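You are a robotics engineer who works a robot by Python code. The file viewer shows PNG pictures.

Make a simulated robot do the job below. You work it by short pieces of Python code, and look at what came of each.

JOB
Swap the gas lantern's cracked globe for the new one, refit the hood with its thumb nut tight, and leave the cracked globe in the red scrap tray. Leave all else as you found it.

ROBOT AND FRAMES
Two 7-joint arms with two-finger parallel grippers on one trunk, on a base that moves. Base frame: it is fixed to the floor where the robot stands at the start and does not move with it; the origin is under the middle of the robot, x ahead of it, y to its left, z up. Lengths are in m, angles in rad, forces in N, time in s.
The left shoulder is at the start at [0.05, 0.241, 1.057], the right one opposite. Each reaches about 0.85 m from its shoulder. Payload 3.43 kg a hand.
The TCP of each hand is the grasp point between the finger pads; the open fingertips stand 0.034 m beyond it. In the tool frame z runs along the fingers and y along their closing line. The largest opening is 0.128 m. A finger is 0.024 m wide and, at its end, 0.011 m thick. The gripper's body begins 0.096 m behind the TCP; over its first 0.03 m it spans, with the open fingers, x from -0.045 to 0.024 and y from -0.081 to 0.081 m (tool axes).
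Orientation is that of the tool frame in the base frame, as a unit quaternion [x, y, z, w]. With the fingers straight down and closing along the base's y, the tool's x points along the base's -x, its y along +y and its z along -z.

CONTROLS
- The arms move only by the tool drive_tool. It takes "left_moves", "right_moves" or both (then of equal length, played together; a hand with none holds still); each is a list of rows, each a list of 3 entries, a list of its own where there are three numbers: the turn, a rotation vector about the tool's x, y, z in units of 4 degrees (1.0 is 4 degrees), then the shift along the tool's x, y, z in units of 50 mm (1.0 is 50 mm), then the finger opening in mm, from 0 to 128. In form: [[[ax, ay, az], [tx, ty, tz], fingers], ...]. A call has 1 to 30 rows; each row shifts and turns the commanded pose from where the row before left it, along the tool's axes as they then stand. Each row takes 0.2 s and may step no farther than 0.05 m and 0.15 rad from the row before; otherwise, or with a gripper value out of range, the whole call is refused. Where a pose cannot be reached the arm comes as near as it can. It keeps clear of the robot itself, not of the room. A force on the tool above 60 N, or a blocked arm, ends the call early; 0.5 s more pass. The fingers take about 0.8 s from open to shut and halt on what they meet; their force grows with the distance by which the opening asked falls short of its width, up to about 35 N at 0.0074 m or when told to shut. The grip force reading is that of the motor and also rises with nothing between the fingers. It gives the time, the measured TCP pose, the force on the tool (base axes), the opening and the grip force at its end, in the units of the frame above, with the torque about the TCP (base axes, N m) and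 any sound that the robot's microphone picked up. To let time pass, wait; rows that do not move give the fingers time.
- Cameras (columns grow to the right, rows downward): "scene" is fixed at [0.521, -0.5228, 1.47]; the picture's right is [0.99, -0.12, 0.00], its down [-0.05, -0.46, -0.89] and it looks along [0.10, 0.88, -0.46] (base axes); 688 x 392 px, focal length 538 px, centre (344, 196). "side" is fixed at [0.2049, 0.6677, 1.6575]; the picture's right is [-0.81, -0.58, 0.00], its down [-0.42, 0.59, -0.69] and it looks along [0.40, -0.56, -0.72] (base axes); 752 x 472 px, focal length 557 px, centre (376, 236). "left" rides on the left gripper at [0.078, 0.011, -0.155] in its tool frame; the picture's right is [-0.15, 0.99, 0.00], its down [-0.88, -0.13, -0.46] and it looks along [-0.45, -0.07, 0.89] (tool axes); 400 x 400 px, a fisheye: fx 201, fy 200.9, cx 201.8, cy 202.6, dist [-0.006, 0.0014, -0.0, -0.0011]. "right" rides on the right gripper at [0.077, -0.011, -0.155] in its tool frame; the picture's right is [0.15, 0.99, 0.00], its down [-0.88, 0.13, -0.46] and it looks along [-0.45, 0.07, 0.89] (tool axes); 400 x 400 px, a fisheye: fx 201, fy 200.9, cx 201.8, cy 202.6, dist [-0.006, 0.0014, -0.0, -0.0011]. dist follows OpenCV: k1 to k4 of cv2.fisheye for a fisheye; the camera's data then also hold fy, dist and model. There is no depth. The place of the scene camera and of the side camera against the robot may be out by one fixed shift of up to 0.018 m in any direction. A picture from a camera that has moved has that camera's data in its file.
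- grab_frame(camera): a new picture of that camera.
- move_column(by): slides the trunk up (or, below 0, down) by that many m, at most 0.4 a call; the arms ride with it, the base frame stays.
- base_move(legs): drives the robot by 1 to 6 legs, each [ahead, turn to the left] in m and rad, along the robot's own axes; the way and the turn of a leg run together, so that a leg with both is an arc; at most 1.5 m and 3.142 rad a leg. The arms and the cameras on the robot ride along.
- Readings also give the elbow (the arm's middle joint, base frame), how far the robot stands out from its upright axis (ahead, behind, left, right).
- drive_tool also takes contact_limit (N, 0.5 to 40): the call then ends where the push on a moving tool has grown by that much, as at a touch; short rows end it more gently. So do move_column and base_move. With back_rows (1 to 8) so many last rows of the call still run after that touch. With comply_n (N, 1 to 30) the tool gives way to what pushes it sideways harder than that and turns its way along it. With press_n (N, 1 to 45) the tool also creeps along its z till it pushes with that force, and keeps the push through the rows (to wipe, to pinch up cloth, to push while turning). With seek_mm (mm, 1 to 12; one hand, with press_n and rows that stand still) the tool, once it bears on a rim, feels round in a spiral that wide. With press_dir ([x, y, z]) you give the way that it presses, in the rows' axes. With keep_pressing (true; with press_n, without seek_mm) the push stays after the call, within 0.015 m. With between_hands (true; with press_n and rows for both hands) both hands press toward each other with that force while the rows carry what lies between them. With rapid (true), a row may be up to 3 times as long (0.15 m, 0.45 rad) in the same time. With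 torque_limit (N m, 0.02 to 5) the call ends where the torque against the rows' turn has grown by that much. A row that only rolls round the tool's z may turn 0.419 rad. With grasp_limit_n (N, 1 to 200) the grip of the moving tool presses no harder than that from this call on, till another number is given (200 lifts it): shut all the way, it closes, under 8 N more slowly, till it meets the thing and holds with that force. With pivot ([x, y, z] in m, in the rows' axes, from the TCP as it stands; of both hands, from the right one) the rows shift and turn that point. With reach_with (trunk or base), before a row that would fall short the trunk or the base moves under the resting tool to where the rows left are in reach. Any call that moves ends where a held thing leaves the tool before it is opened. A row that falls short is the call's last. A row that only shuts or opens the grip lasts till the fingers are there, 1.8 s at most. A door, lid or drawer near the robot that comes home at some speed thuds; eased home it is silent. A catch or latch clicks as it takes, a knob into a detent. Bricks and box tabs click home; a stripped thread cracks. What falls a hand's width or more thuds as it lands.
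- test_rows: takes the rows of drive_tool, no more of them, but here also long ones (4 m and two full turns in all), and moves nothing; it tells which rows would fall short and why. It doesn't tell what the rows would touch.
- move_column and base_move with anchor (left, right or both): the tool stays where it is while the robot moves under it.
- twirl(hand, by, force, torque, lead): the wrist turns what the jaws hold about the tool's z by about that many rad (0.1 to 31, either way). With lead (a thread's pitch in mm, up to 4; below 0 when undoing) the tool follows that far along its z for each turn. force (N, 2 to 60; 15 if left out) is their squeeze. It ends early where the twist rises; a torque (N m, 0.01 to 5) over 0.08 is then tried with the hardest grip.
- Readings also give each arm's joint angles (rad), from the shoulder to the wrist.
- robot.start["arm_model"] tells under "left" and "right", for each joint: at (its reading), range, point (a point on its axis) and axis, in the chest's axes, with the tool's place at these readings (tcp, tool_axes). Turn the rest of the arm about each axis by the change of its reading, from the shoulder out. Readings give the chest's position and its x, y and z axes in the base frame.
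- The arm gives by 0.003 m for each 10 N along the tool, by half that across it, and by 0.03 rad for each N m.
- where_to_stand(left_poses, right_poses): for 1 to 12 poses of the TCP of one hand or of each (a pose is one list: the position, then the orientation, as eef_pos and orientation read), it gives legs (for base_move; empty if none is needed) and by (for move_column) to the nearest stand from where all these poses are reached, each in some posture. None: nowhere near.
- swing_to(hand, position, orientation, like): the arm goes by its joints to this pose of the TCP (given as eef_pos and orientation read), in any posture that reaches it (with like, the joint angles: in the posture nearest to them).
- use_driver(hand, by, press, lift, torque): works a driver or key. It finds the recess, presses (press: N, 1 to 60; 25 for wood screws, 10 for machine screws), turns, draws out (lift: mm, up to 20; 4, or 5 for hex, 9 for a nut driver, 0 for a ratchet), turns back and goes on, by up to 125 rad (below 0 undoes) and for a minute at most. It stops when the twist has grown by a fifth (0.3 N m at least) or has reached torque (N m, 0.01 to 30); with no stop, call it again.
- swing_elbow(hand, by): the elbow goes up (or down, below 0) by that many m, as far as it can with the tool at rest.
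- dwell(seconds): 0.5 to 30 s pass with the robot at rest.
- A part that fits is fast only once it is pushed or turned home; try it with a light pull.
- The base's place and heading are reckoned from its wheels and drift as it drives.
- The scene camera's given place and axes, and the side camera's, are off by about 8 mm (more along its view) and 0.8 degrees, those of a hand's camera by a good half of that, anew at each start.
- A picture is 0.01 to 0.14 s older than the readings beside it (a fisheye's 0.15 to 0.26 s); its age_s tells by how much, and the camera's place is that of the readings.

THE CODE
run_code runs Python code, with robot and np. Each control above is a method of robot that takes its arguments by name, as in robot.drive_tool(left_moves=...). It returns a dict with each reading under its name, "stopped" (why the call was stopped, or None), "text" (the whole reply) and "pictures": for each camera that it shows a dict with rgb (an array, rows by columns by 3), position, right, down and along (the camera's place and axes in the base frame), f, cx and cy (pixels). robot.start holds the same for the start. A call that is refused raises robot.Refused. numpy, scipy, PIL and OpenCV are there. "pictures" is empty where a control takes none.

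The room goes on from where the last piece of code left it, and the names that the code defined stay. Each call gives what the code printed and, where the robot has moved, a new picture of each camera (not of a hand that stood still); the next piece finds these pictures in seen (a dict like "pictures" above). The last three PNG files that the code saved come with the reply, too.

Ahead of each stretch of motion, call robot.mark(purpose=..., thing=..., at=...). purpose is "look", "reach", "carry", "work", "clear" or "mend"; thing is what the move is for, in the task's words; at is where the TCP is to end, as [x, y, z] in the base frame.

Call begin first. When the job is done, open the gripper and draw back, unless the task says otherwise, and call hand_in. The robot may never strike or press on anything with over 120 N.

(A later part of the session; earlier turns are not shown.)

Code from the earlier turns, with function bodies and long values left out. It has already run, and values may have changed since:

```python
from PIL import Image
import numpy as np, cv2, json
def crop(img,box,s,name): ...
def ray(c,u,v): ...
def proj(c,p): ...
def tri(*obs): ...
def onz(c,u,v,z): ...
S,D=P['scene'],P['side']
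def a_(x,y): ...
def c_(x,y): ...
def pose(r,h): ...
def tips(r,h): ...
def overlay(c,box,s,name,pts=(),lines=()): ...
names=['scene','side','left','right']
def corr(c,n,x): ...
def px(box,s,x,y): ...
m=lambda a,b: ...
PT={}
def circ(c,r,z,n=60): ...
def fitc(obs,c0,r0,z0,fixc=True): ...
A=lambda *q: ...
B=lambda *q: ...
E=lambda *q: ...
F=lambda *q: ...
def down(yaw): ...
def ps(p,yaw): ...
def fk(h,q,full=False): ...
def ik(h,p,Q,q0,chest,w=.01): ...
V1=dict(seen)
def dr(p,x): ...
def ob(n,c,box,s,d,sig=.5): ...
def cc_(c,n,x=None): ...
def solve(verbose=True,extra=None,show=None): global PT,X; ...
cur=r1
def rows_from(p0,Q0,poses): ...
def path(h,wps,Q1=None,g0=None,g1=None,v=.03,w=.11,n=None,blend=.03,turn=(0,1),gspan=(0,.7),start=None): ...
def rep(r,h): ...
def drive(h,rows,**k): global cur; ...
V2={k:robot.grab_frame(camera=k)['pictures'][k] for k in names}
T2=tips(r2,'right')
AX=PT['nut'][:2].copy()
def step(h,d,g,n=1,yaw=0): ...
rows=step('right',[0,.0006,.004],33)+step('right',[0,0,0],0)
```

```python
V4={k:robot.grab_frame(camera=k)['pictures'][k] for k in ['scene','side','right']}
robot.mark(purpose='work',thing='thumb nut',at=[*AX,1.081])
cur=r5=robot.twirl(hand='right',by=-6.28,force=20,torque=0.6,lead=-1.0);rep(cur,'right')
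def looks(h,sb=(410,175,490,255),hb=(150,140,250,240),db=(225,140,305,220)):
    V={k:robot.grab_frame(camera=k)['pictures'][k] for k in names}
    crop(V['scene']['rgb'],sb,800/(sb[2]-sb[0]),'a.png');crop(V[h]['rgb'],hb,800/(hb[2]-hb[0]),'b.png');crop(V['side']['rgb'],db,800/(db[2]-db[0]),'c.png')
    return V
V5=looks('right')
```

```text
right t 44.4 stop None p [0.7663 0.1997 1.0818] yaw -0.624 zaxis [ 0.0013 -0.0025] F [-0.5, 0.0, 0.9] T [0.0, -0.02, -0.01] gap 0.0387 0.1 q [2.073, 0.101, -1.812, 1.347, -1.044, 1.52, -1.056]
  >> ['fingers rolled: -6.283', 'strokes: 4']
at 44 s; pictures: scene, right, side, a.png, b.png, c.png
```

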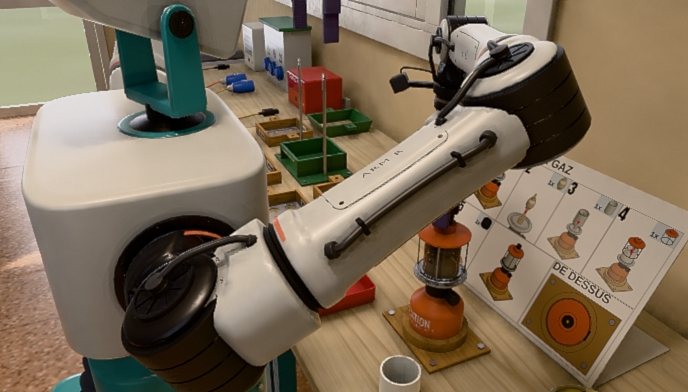

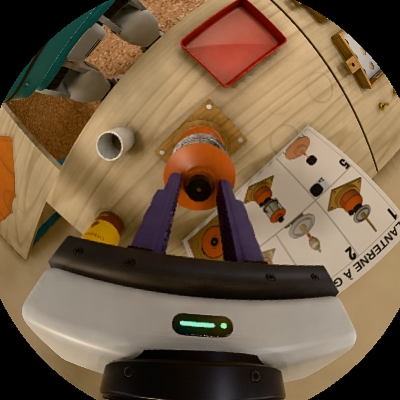

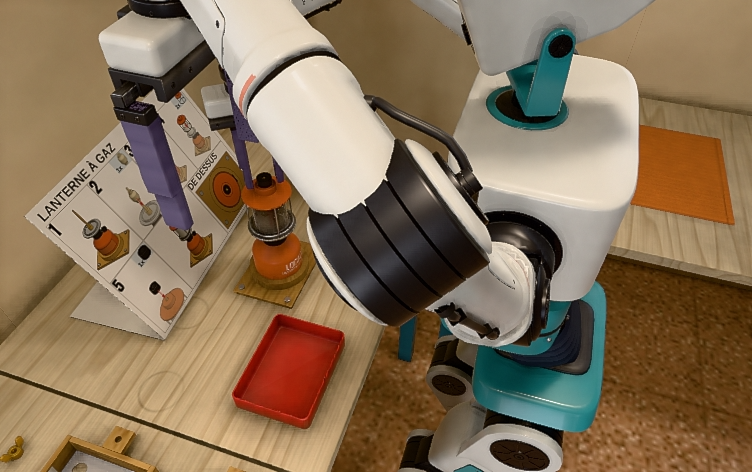

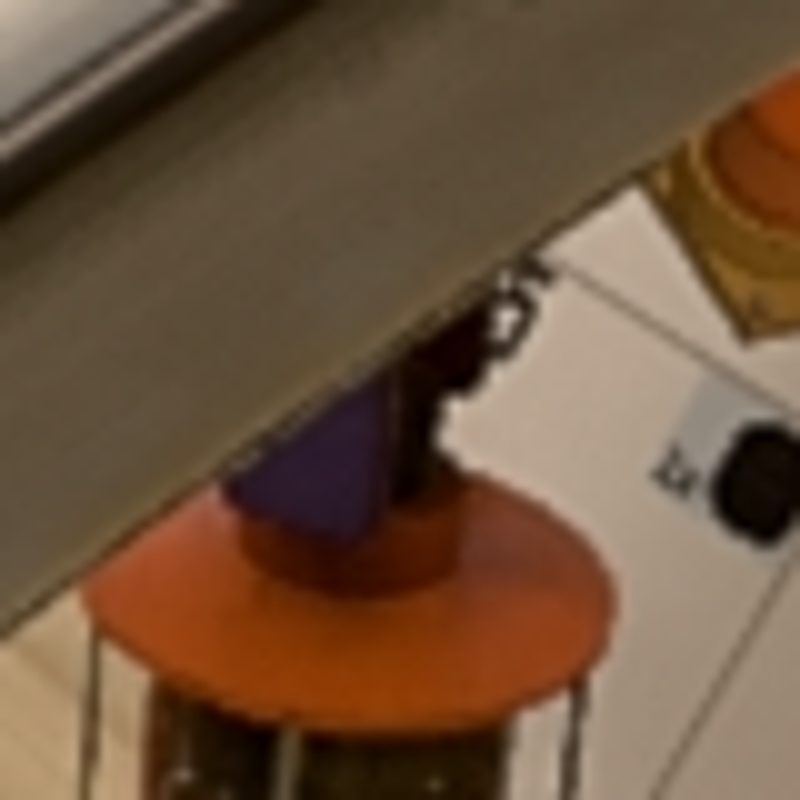

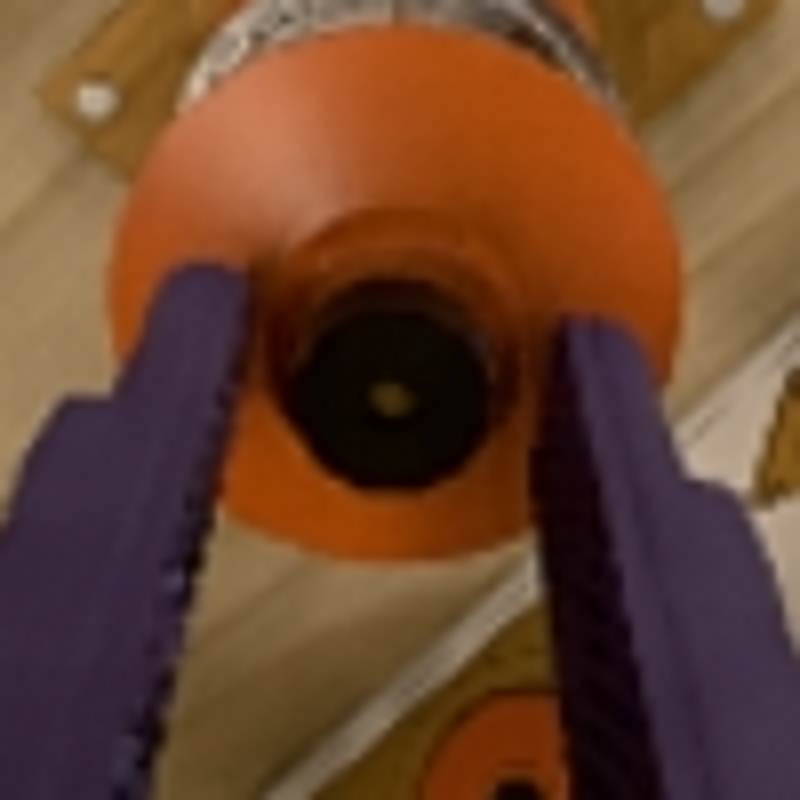

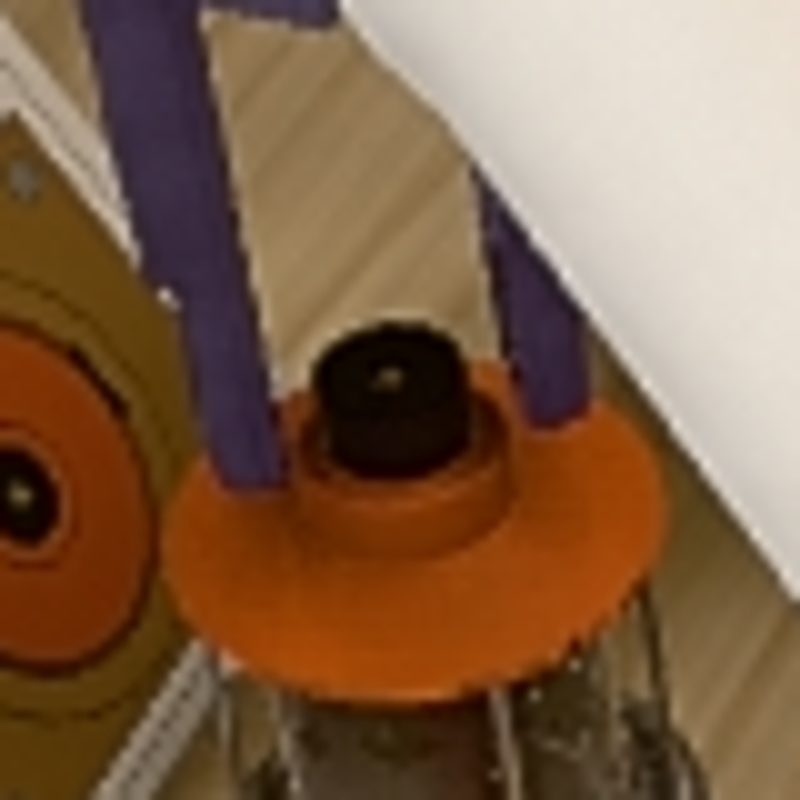

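```python
def avg(cam,n=6): 
    return np.mean([robot.grab_frame(camera=cam)['pictures'][cam]['rgb'].astype(float) for i in range(n)],0)
a5=avg('side',4)
np.set_printoptions(linewidth=200,suppress=True)
for nm,im in(('start',D['rgb']),('V1',V1['side']['rgb']),('V2',V2['side']['rgb']),('V4',V4['side']['rgb']),('V5',V5['side']['rgb']),('avg5',a5)):
    im=np.asarray(im,float)
    print(nm,np.round(im[169:176,262:267,0].mean(1)),np.round(im[184:191,262:267,0].mean(1)),np.round(im[175:181,262:266,0].mean(1)))
ims=[Image.fromarray(np.asarray(v).astype(np.uint8)).crop((250,165,280,200)).resize((480,560),Image.BICUBIC) for v in (V2['side']['rgb'],a5)]
im=Image.new('RGB',(960,560));im.paste(ims[0],(0,0));im.paste(ims[1],(480,0));im.save('a.png')
ims=[Image.fromarray((255*(np.asarray(v)/255.)**.5).astype(np.uint8)).crop((180,165,220,210)).resize((560,630),Image.BICUBIC) for v in (V4['right']['rgb'],V5['right']['rgb'])]
im=Image.new('RGB',(1120,630));im.paste(ims[0],(0,0));im.paste(ims[1],(560,0));im.save('b.png')
print(r5['text'])
```

```text
start [154. 156. 168.  79.  27.  30.  30.] [ 30.  30.  29.  50. 134. 160. 188.] [29. 22. 65. 54. 32. 31.]
V1 [154. 156. 169.  75.  25.  27.  26.] [ 26.  25.  23.  38. 107. 131. 154.] [25. 21. 63. 51. 28. 28.]
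V2 [145. 146. 160.  69.  18.  20.  19.] [ 26.  26.  24.  39. 110. 133. 155.] [18. 18. 55. 44. 23. 22.]
V4 [152. 153. 168.  72.  14.  14.  13.] [ 22.  23.  20.  32.  92. 114. 139.] [12. 12. 44. 33. 15. 14.]
V5 [148. 150. 163.  70.  15.  16.  15.] [ 24.  24.  21.  34.  96. 116. 138.] [15. 15. 50. 39. 18. 18.]
avg5 [148. 150. 163.  70.  15.  16.  15.] [ 24.  24.  22.  34.  95. 117. 138.] [15. 14. 49. 39. 18. 18.]
t: 44.4
left_eef_pos: [0.5861, 0.4134, 1.3236]
left_orientation: [-0.144, 0.99, -0.001, 0.0]
left_contact_force: [-0.1, 0.1, 0.9]
left_mean force: [-0.06, -0.09, 0.15]
left_wrist_torque: [0.0, 0.0, 0.0]
left_finger_gap: 0.1281
left_grasp_force: 0.0
left_joint angles: [-0.218, 2.494, 0.857, 1.445, -0.642, 1.981, -2.534]
left_elbow: [0.3279, 0.4854, 1.4247]
right_eef_pos: [0.7663, 0.1997, 1.0818]
right_orientation: [0.307, 0.952, -0.001, 0.001]
right_contact_force: [-0.5, 0.0, 0.9]
right_mean force: [0.06, -0.01, -0.02]
right_wrist_torque: [0.0, -0.02, -0.01]
right_finger_gap: 0.0387
right_grasp_force: 0.1
right_joint angles: [2.073, 0.101, -1.812, 1.347, -1.044, 1.52, -1.056]
right_elbow: [0.7146, -0.0965, 1.3218]
trunk travel left (down, up): [-0.348, 0.053]
robot x, y, heading: [0.3312, 0.0548, 0.293]
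stands out: [0.523, 0.28, 0.49, 0.317]
chest position: [0.3333, 0.0531, 1.1763]
chest axes: [[0.9583, 0.2859, 0.0], [-0.2859, 0.9583, 0.0], [0.0, 0.0, 1.0]]
fingers rolled: -6.283
strokes: 4
at 44 s; pictures: a.png, b.png
```

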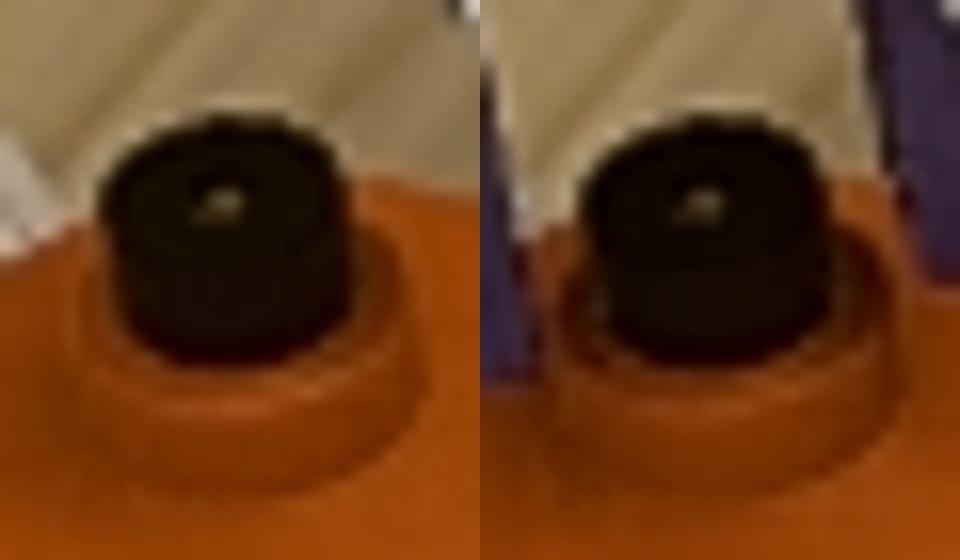

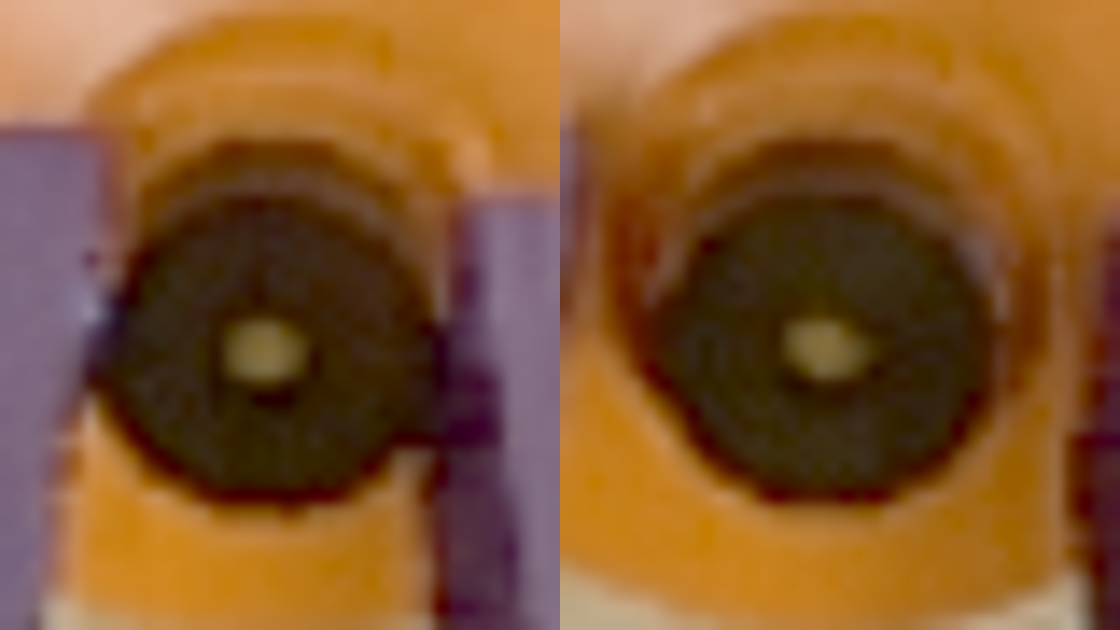

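```python
robot.mark(purpose='work',thing='thumb nut',at=[*AX,1.0787])
rows=step('right',[0.0003,-0.0002,-.003],33)+step('right',[0,0,0],0)
drive('right',rows,grasp_limit_n=200)
drive('right',step('right',[0,0,0],0,n=3,yaw=.26),torque_limit=0.9)
V6=looks('right')
a6=np.asarray(V6['side']['rgb'],float);print(np.round(a6[169:176,262:267,0].mean(1)),np.round(a6[184:191,262:267,0].mean(1)),np.round(a6[175:181,262:266,0].mean(1)))
```

```text
right t 45.5 stop None p [0.7667 0.1994 1.0775] yaw -0.624 zaxis [ 0.0013 -0.0025] F [-0.6, -0.6, 0.2] T [-0.01, -0.02, -0.01] gap 0.0246 35.4 q [2.07, 0.103, -1.813, 1.353, -1.047, 1.513, -1.054]
  >> ["right joints allow a turn about the tool's z of: [4.538, -1.92]"]
right t 46.8 stop None p [0.7668 0.1993 1.0775] yaw -0.37 zaxis [-0.0016  0.0023] F [-0.7, 0.6, -1.3] T [-0.03, 0.02, -0.18] gap 0.0246 35.0 q [2.042, 0.11, -1.775, 1.353, -1.082, 1.539, -1.297]
  >> ["right joints allow a turn about the tool's z of: [4.712, -1.745]"]
[149. 152. 165.  69.  12.  11.  11.] [ 24.  22.  20.  32.  92. 113. 134.] [11. 13. 45. 34. 16. 18.]
at 47 s; pictures: scene, right, side, a.png, b.png, c.png
```

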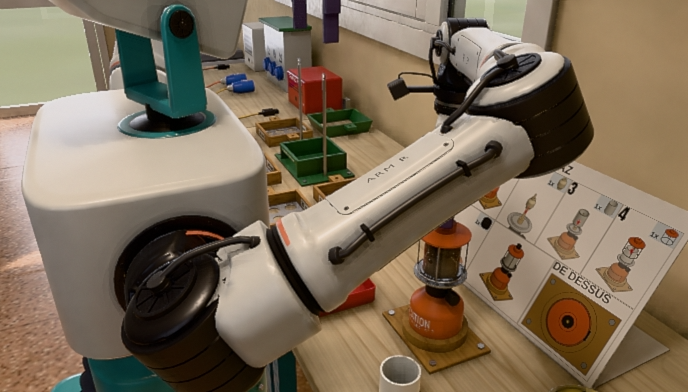

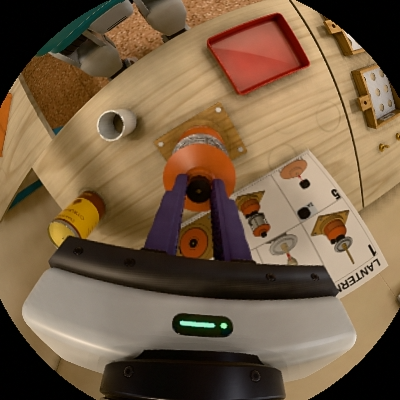

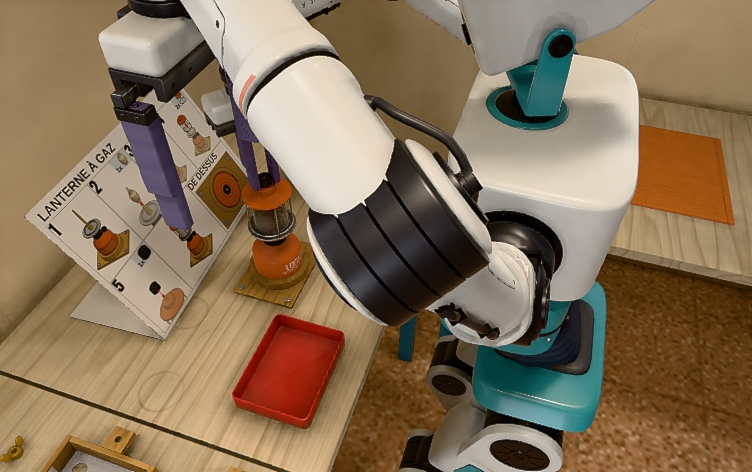

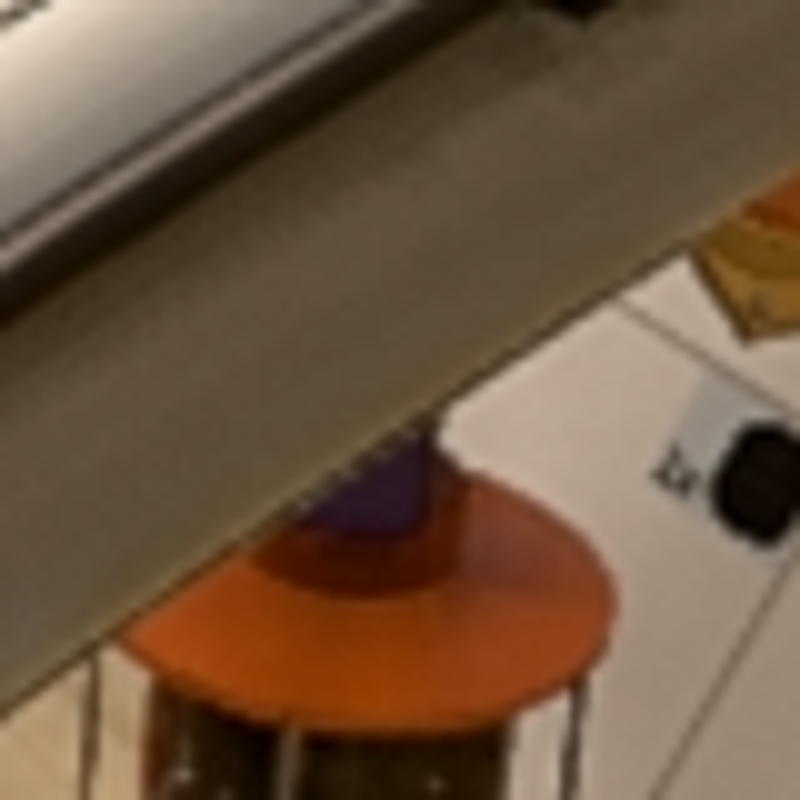

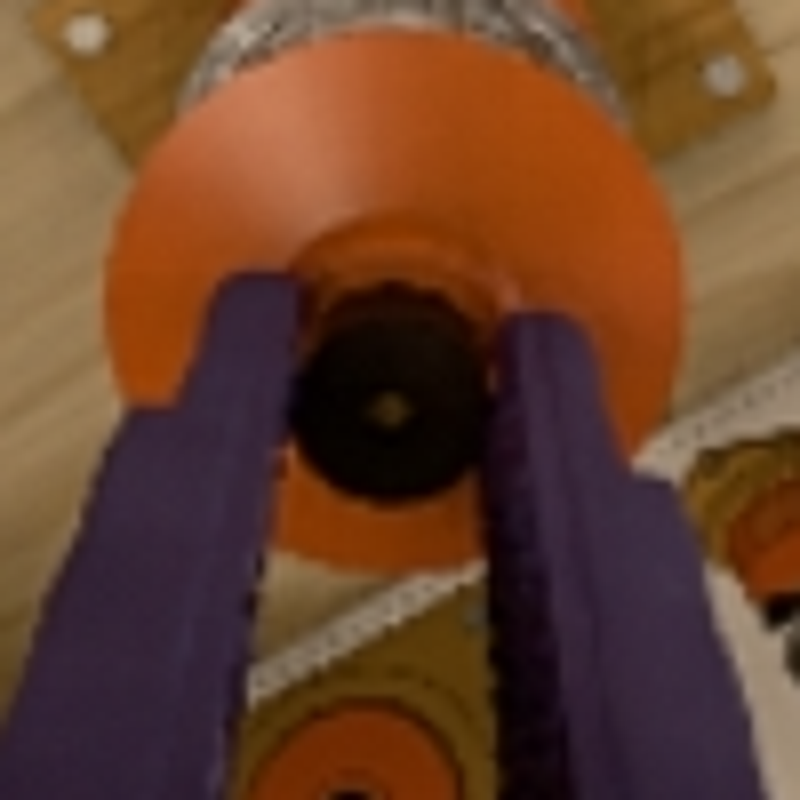

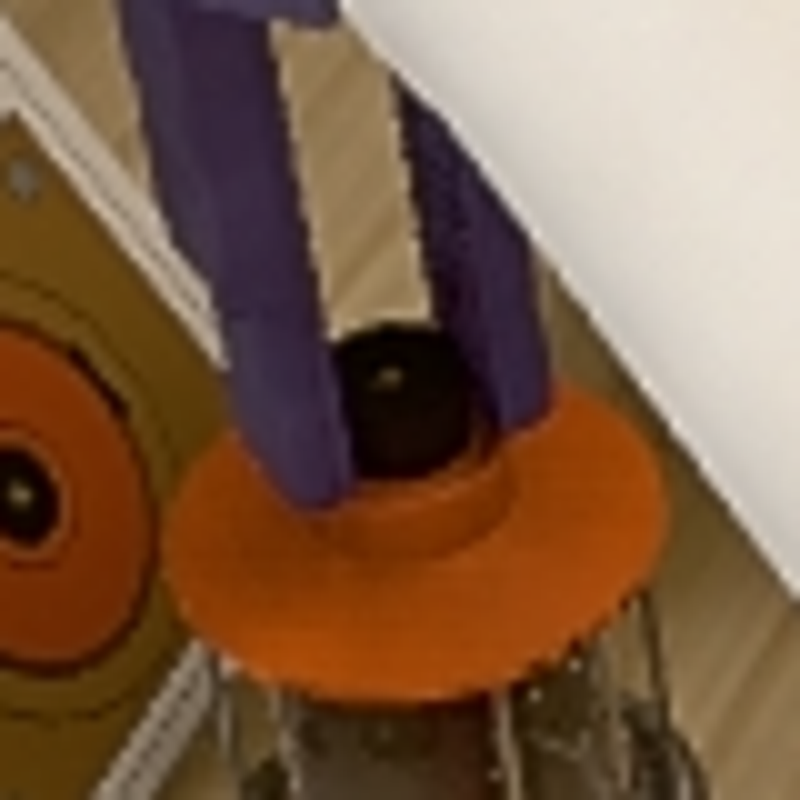

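```python
drive('right',step('right',[0,0,0.0002],0,n=6,yaw=1.25),torque_limit=0.9)
def prof(im):
    a=np.asarray(im,float);print(np.round(a[169:176,262:267,0].mean(1)),np.round(a[184:191,262:267,0].mean(1)),np.round(a[175:181,262:266,0].mean(1)))
V7=looks('right');prof(V7['side']['rgb'])
```

```text
right t 48.3 stop None p [0.7675 0.2002 1.0788] yaw 0.883 zaxis [-0.0009  0.0018] F [-0.1, 0.0, 0.3] T [-0.02, 0.02, -0.08] gap 0.0233 34.8 q [1.941, 0.122, -1.635, 1.349, -1.206, 1.632, -2.508]
  >> ["right joints allow a turn about the tool's z of: [5.934, -0.524]"]
[54. 57. 56. 39. 42. 42. 46.] [54. 53. 53. 54. 54. 54. 58.] [45. 50. 49. 50. 50. 51.]
at 48 s; pictures: scene, right, side, a.png, b.png, c.png
```

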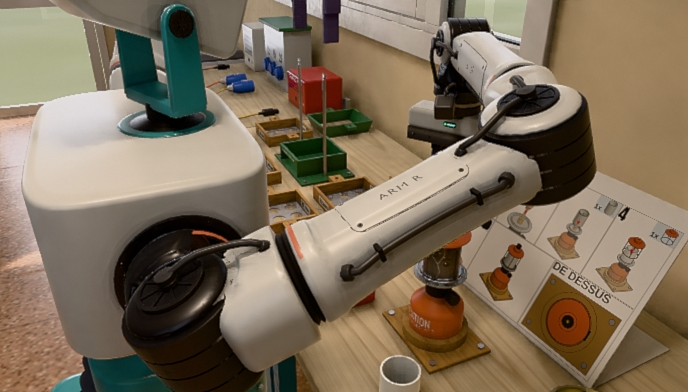

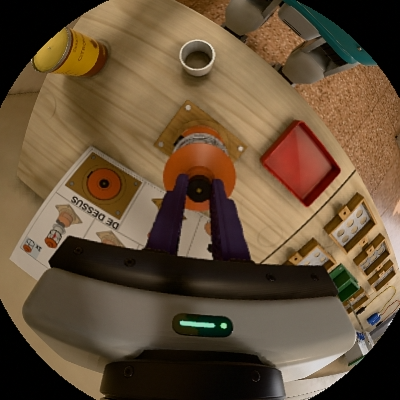

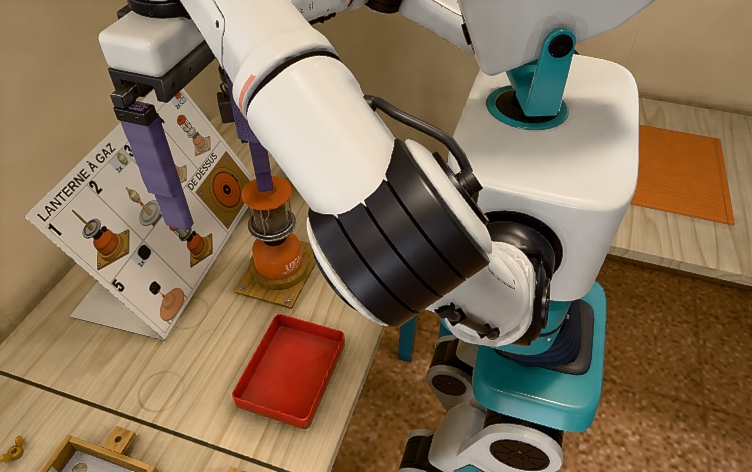

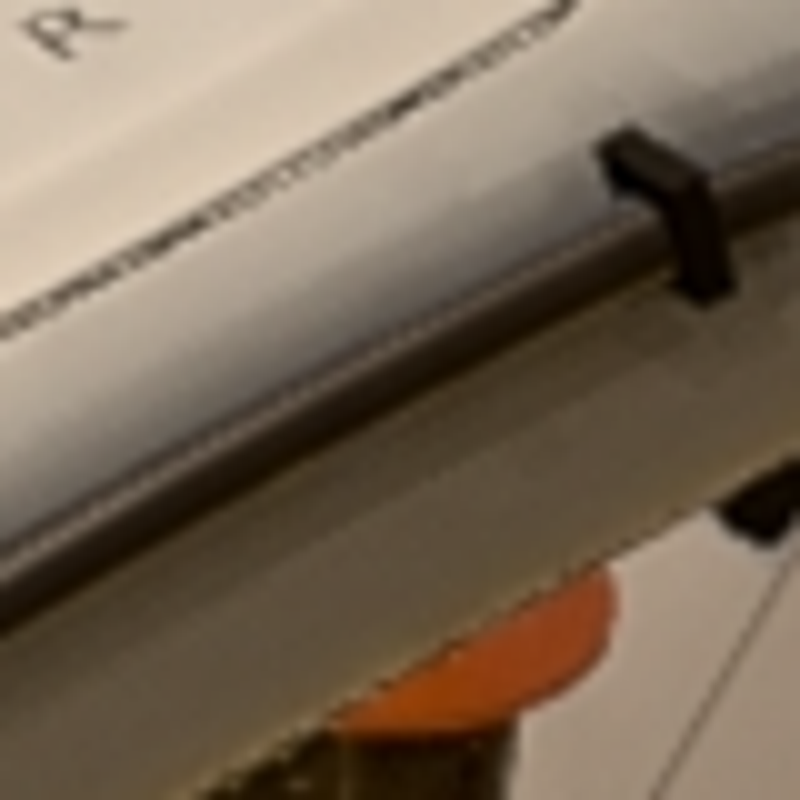

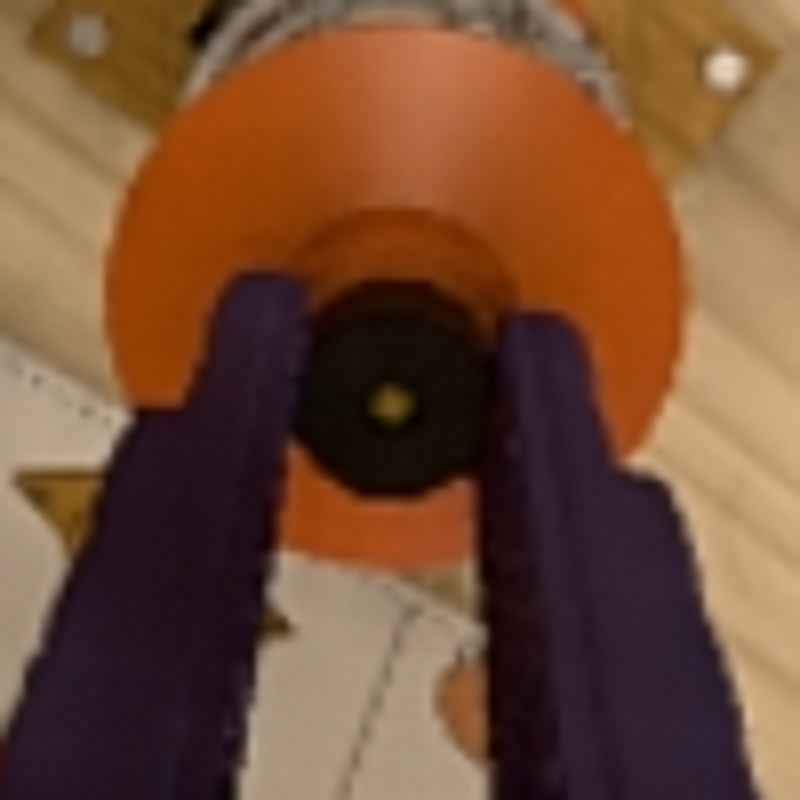

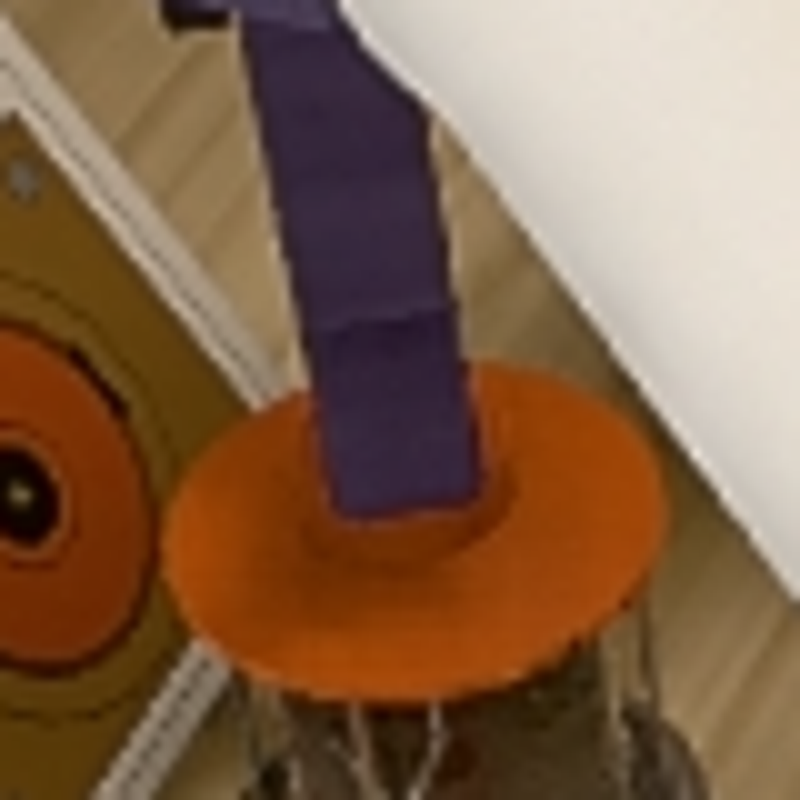

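```python
def sheet(ims,box,s,name,gam=1):
    t=[Image.fromarray((255*(np.asarray(v['rgb'])/255.)**gam).astype(np.uint8)).crop(box) for v in ims]
    t=[i.resize((i.width*s,i.height*s),Image.BICUBIC) for i in t]
    im=Image.new('RGB',(sum(i.width for i in t),t[0].height));x=0
    for i in t: im.paste(i,(x,0));x+=i.width
    im.save(name)
sheet([V4['side'],V5['side'],V6['side'],V7['side']],(238,170,302,290),6,'a.png',.7)
sheet([V4['scene'],V5['scene'],V6['scene'],V7['scene']],(408,215,476,345),6,'b.png',.7)
sheet([V2['left'],V5['left'],V7['left']],(95,165,160,220),8,'c.png',.7)
```

```text
at 48 s; pictures: a.png, b.png, c.png
```

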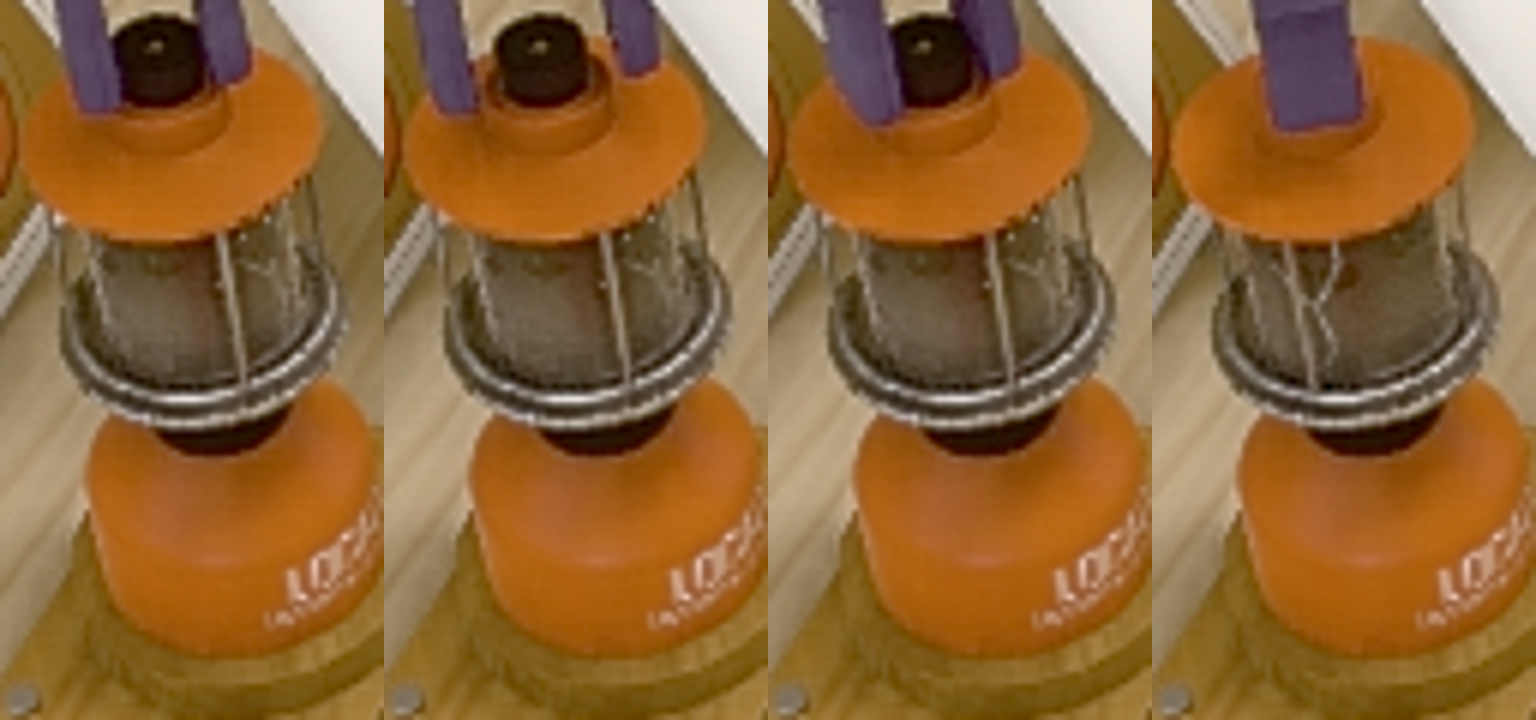

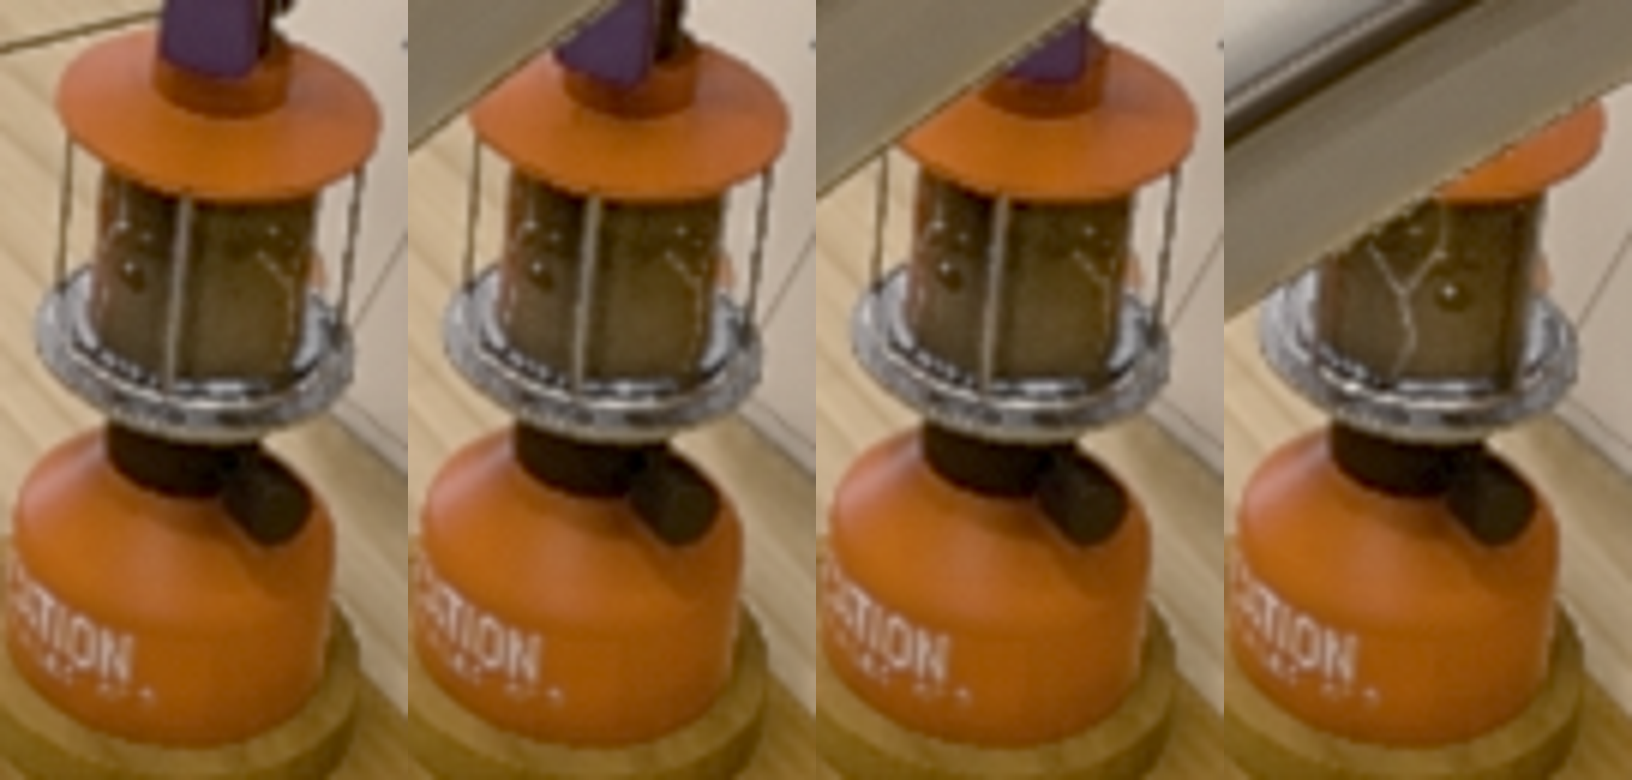

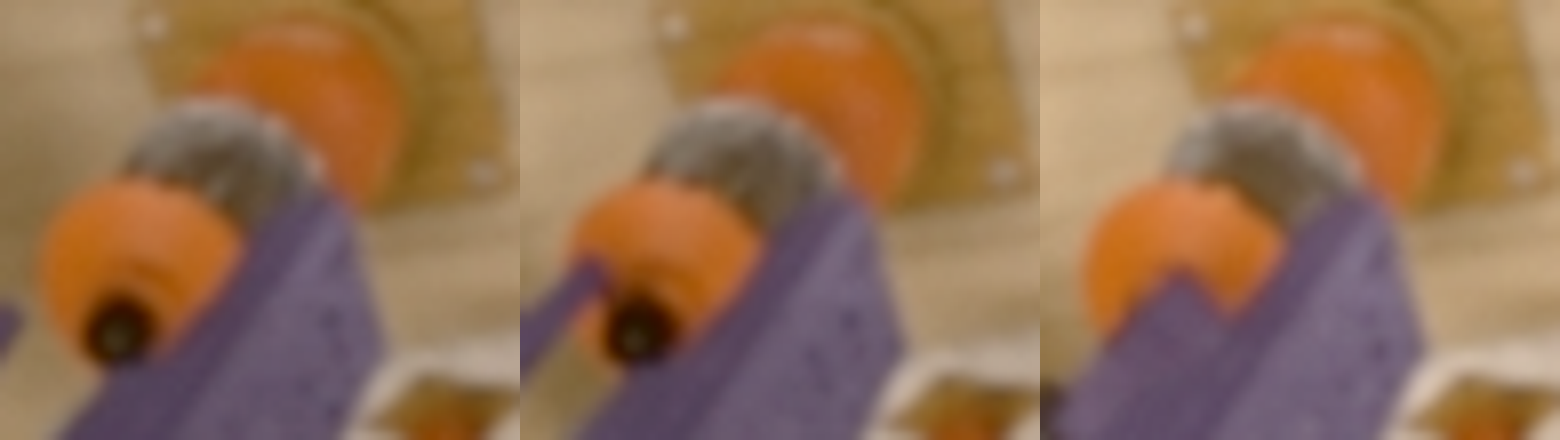

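```python
robot.mark(purpose='work',thing='thumb nut',at=[*AX,1.081])
cur=r8=robot.twirl(hand='right',by=-6.28,force=35,torque=0.6,lead=-1.0);rep(cur,'right')
V8=looks('right');prof(V8['side']['rgb'])
sheet([V5['side'],V7['side'],V8['side']],(238,160,302,260),8,'a.png',.7)
```

```text
right t 77.8 stop None p [0.7657 0.1991 1.0789] yaw 0.883 zaxis [-0.0044  0.0046] F [1.0, 0.3, 0.5] T [0.0, -0.02, 0.03] gap 0.0373 0.2 q [1.813, 0.126, -1.457, 1.354, -1.358, 1.754, -2.471]
  >> ['fingers rolled: -6.283', 'strokes: 3']
[53. 53. 53. 55. 57. 46. 49.] [56. 56. 55. 56. 55. 55. 55.] [49. 49. 52. 56. 56. 54.]
at 78 s; pictures: scene, right, side, b.png, c.png, a.png
```

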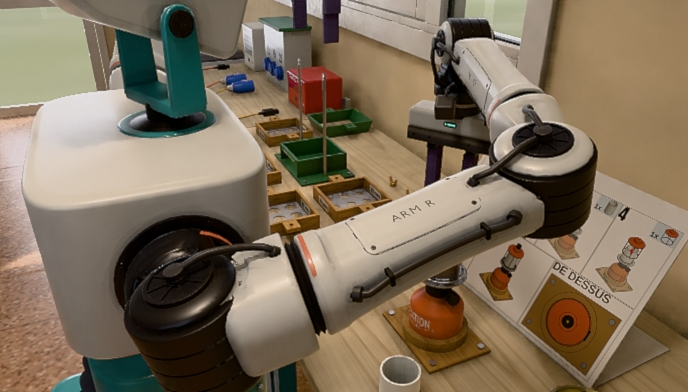

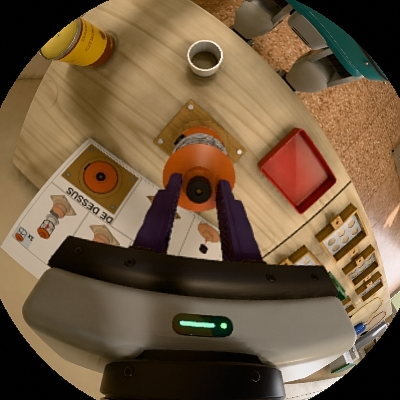

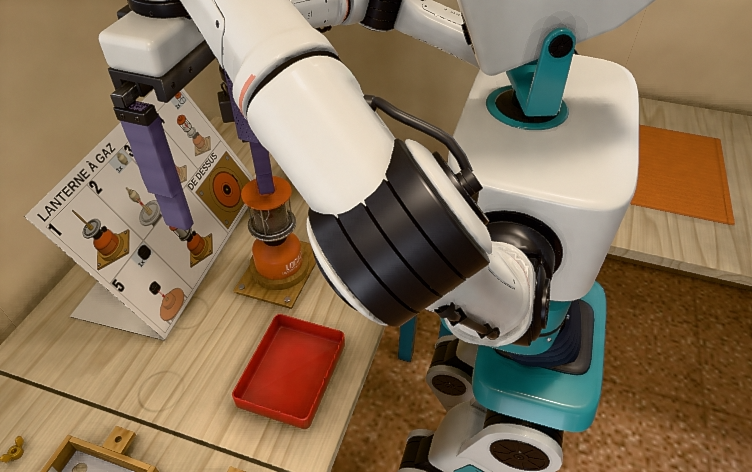

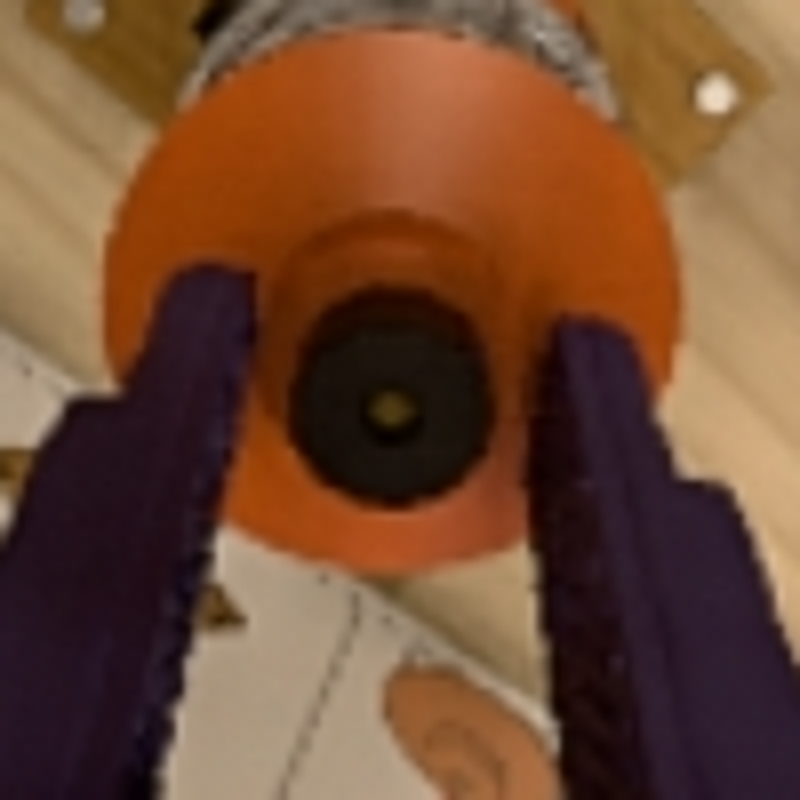

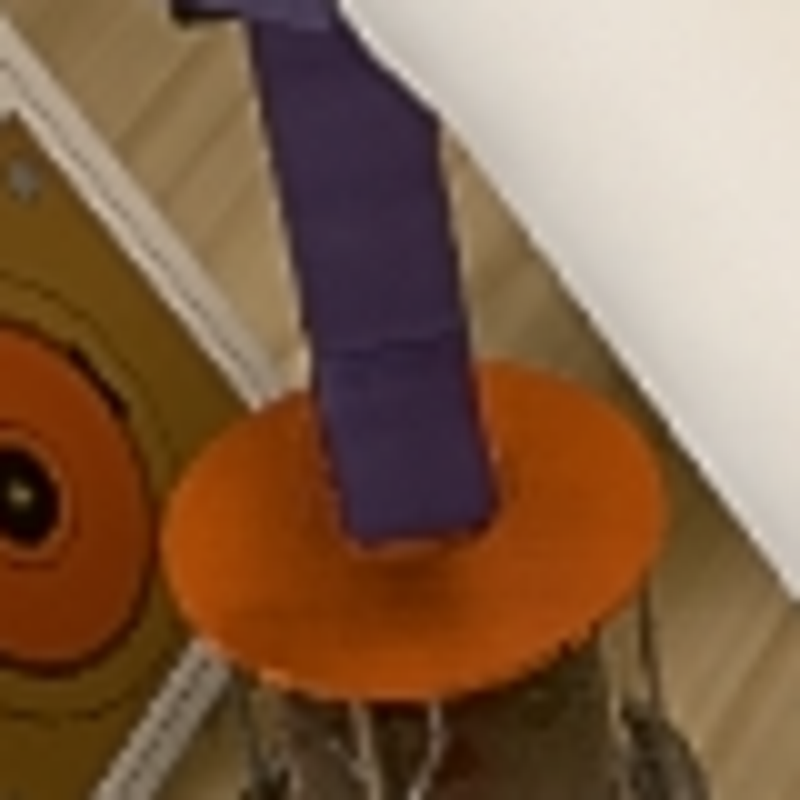

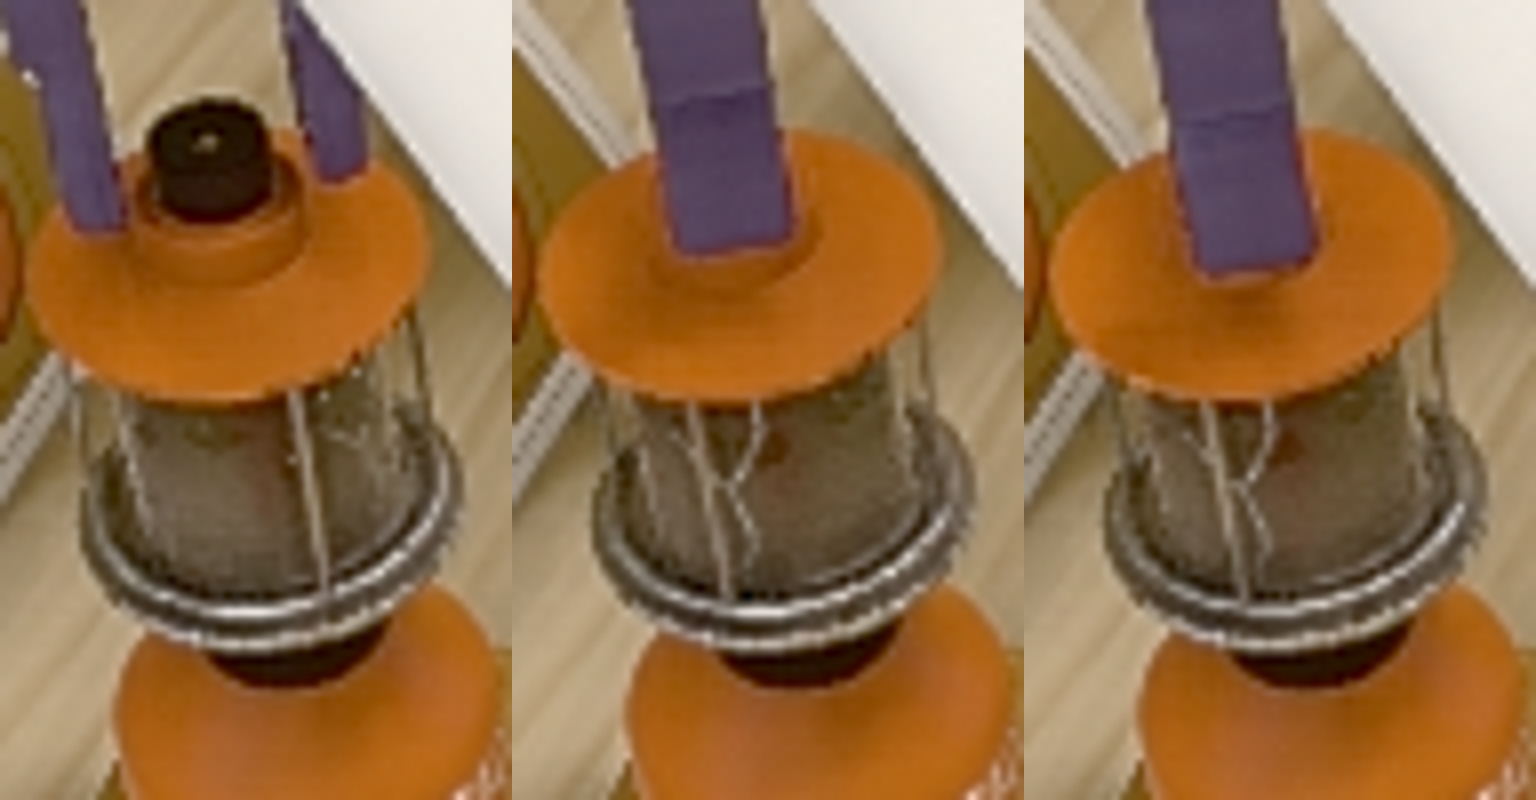

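```python
robot.mark(purpose='work',thing='thumb nut',at=[*AX,1.085])
cur=r9=robot.twirl(hand='right',by=-25,force=25,torque=0.6,lead=-1.0);rep(cur,'right')
V9=looks('right');prof(V9['side']['rgb'])
sheet([V7['right'],V8['right'],V9['right']],(170,140,230,220),9,'a.png',.6)
```

```text
right t 149.2 stop None p [0.7662 0.1993 1.0805] yaw 1.05 zaxis [-0.0049 -0.0075] F [-0.1, -0.2, -0.2] T [-0.03, -0.05, 0.0] gap 0.0364 0.1 q [1.778, 0.101, -1.388, 1.328, -1.41, 1.826, -2.635]
  >> ['fingers rolled: -15.882', 'strokes: 6']
[50. 51. 52. 55. 49. 41. 44.] [55. 55. 55. 54. 55. 54. 55.] [44. 46. 47. 50. 49. 49.]
at 149 s; pictures: scene, right, side, b.png, c.png, a.png
```

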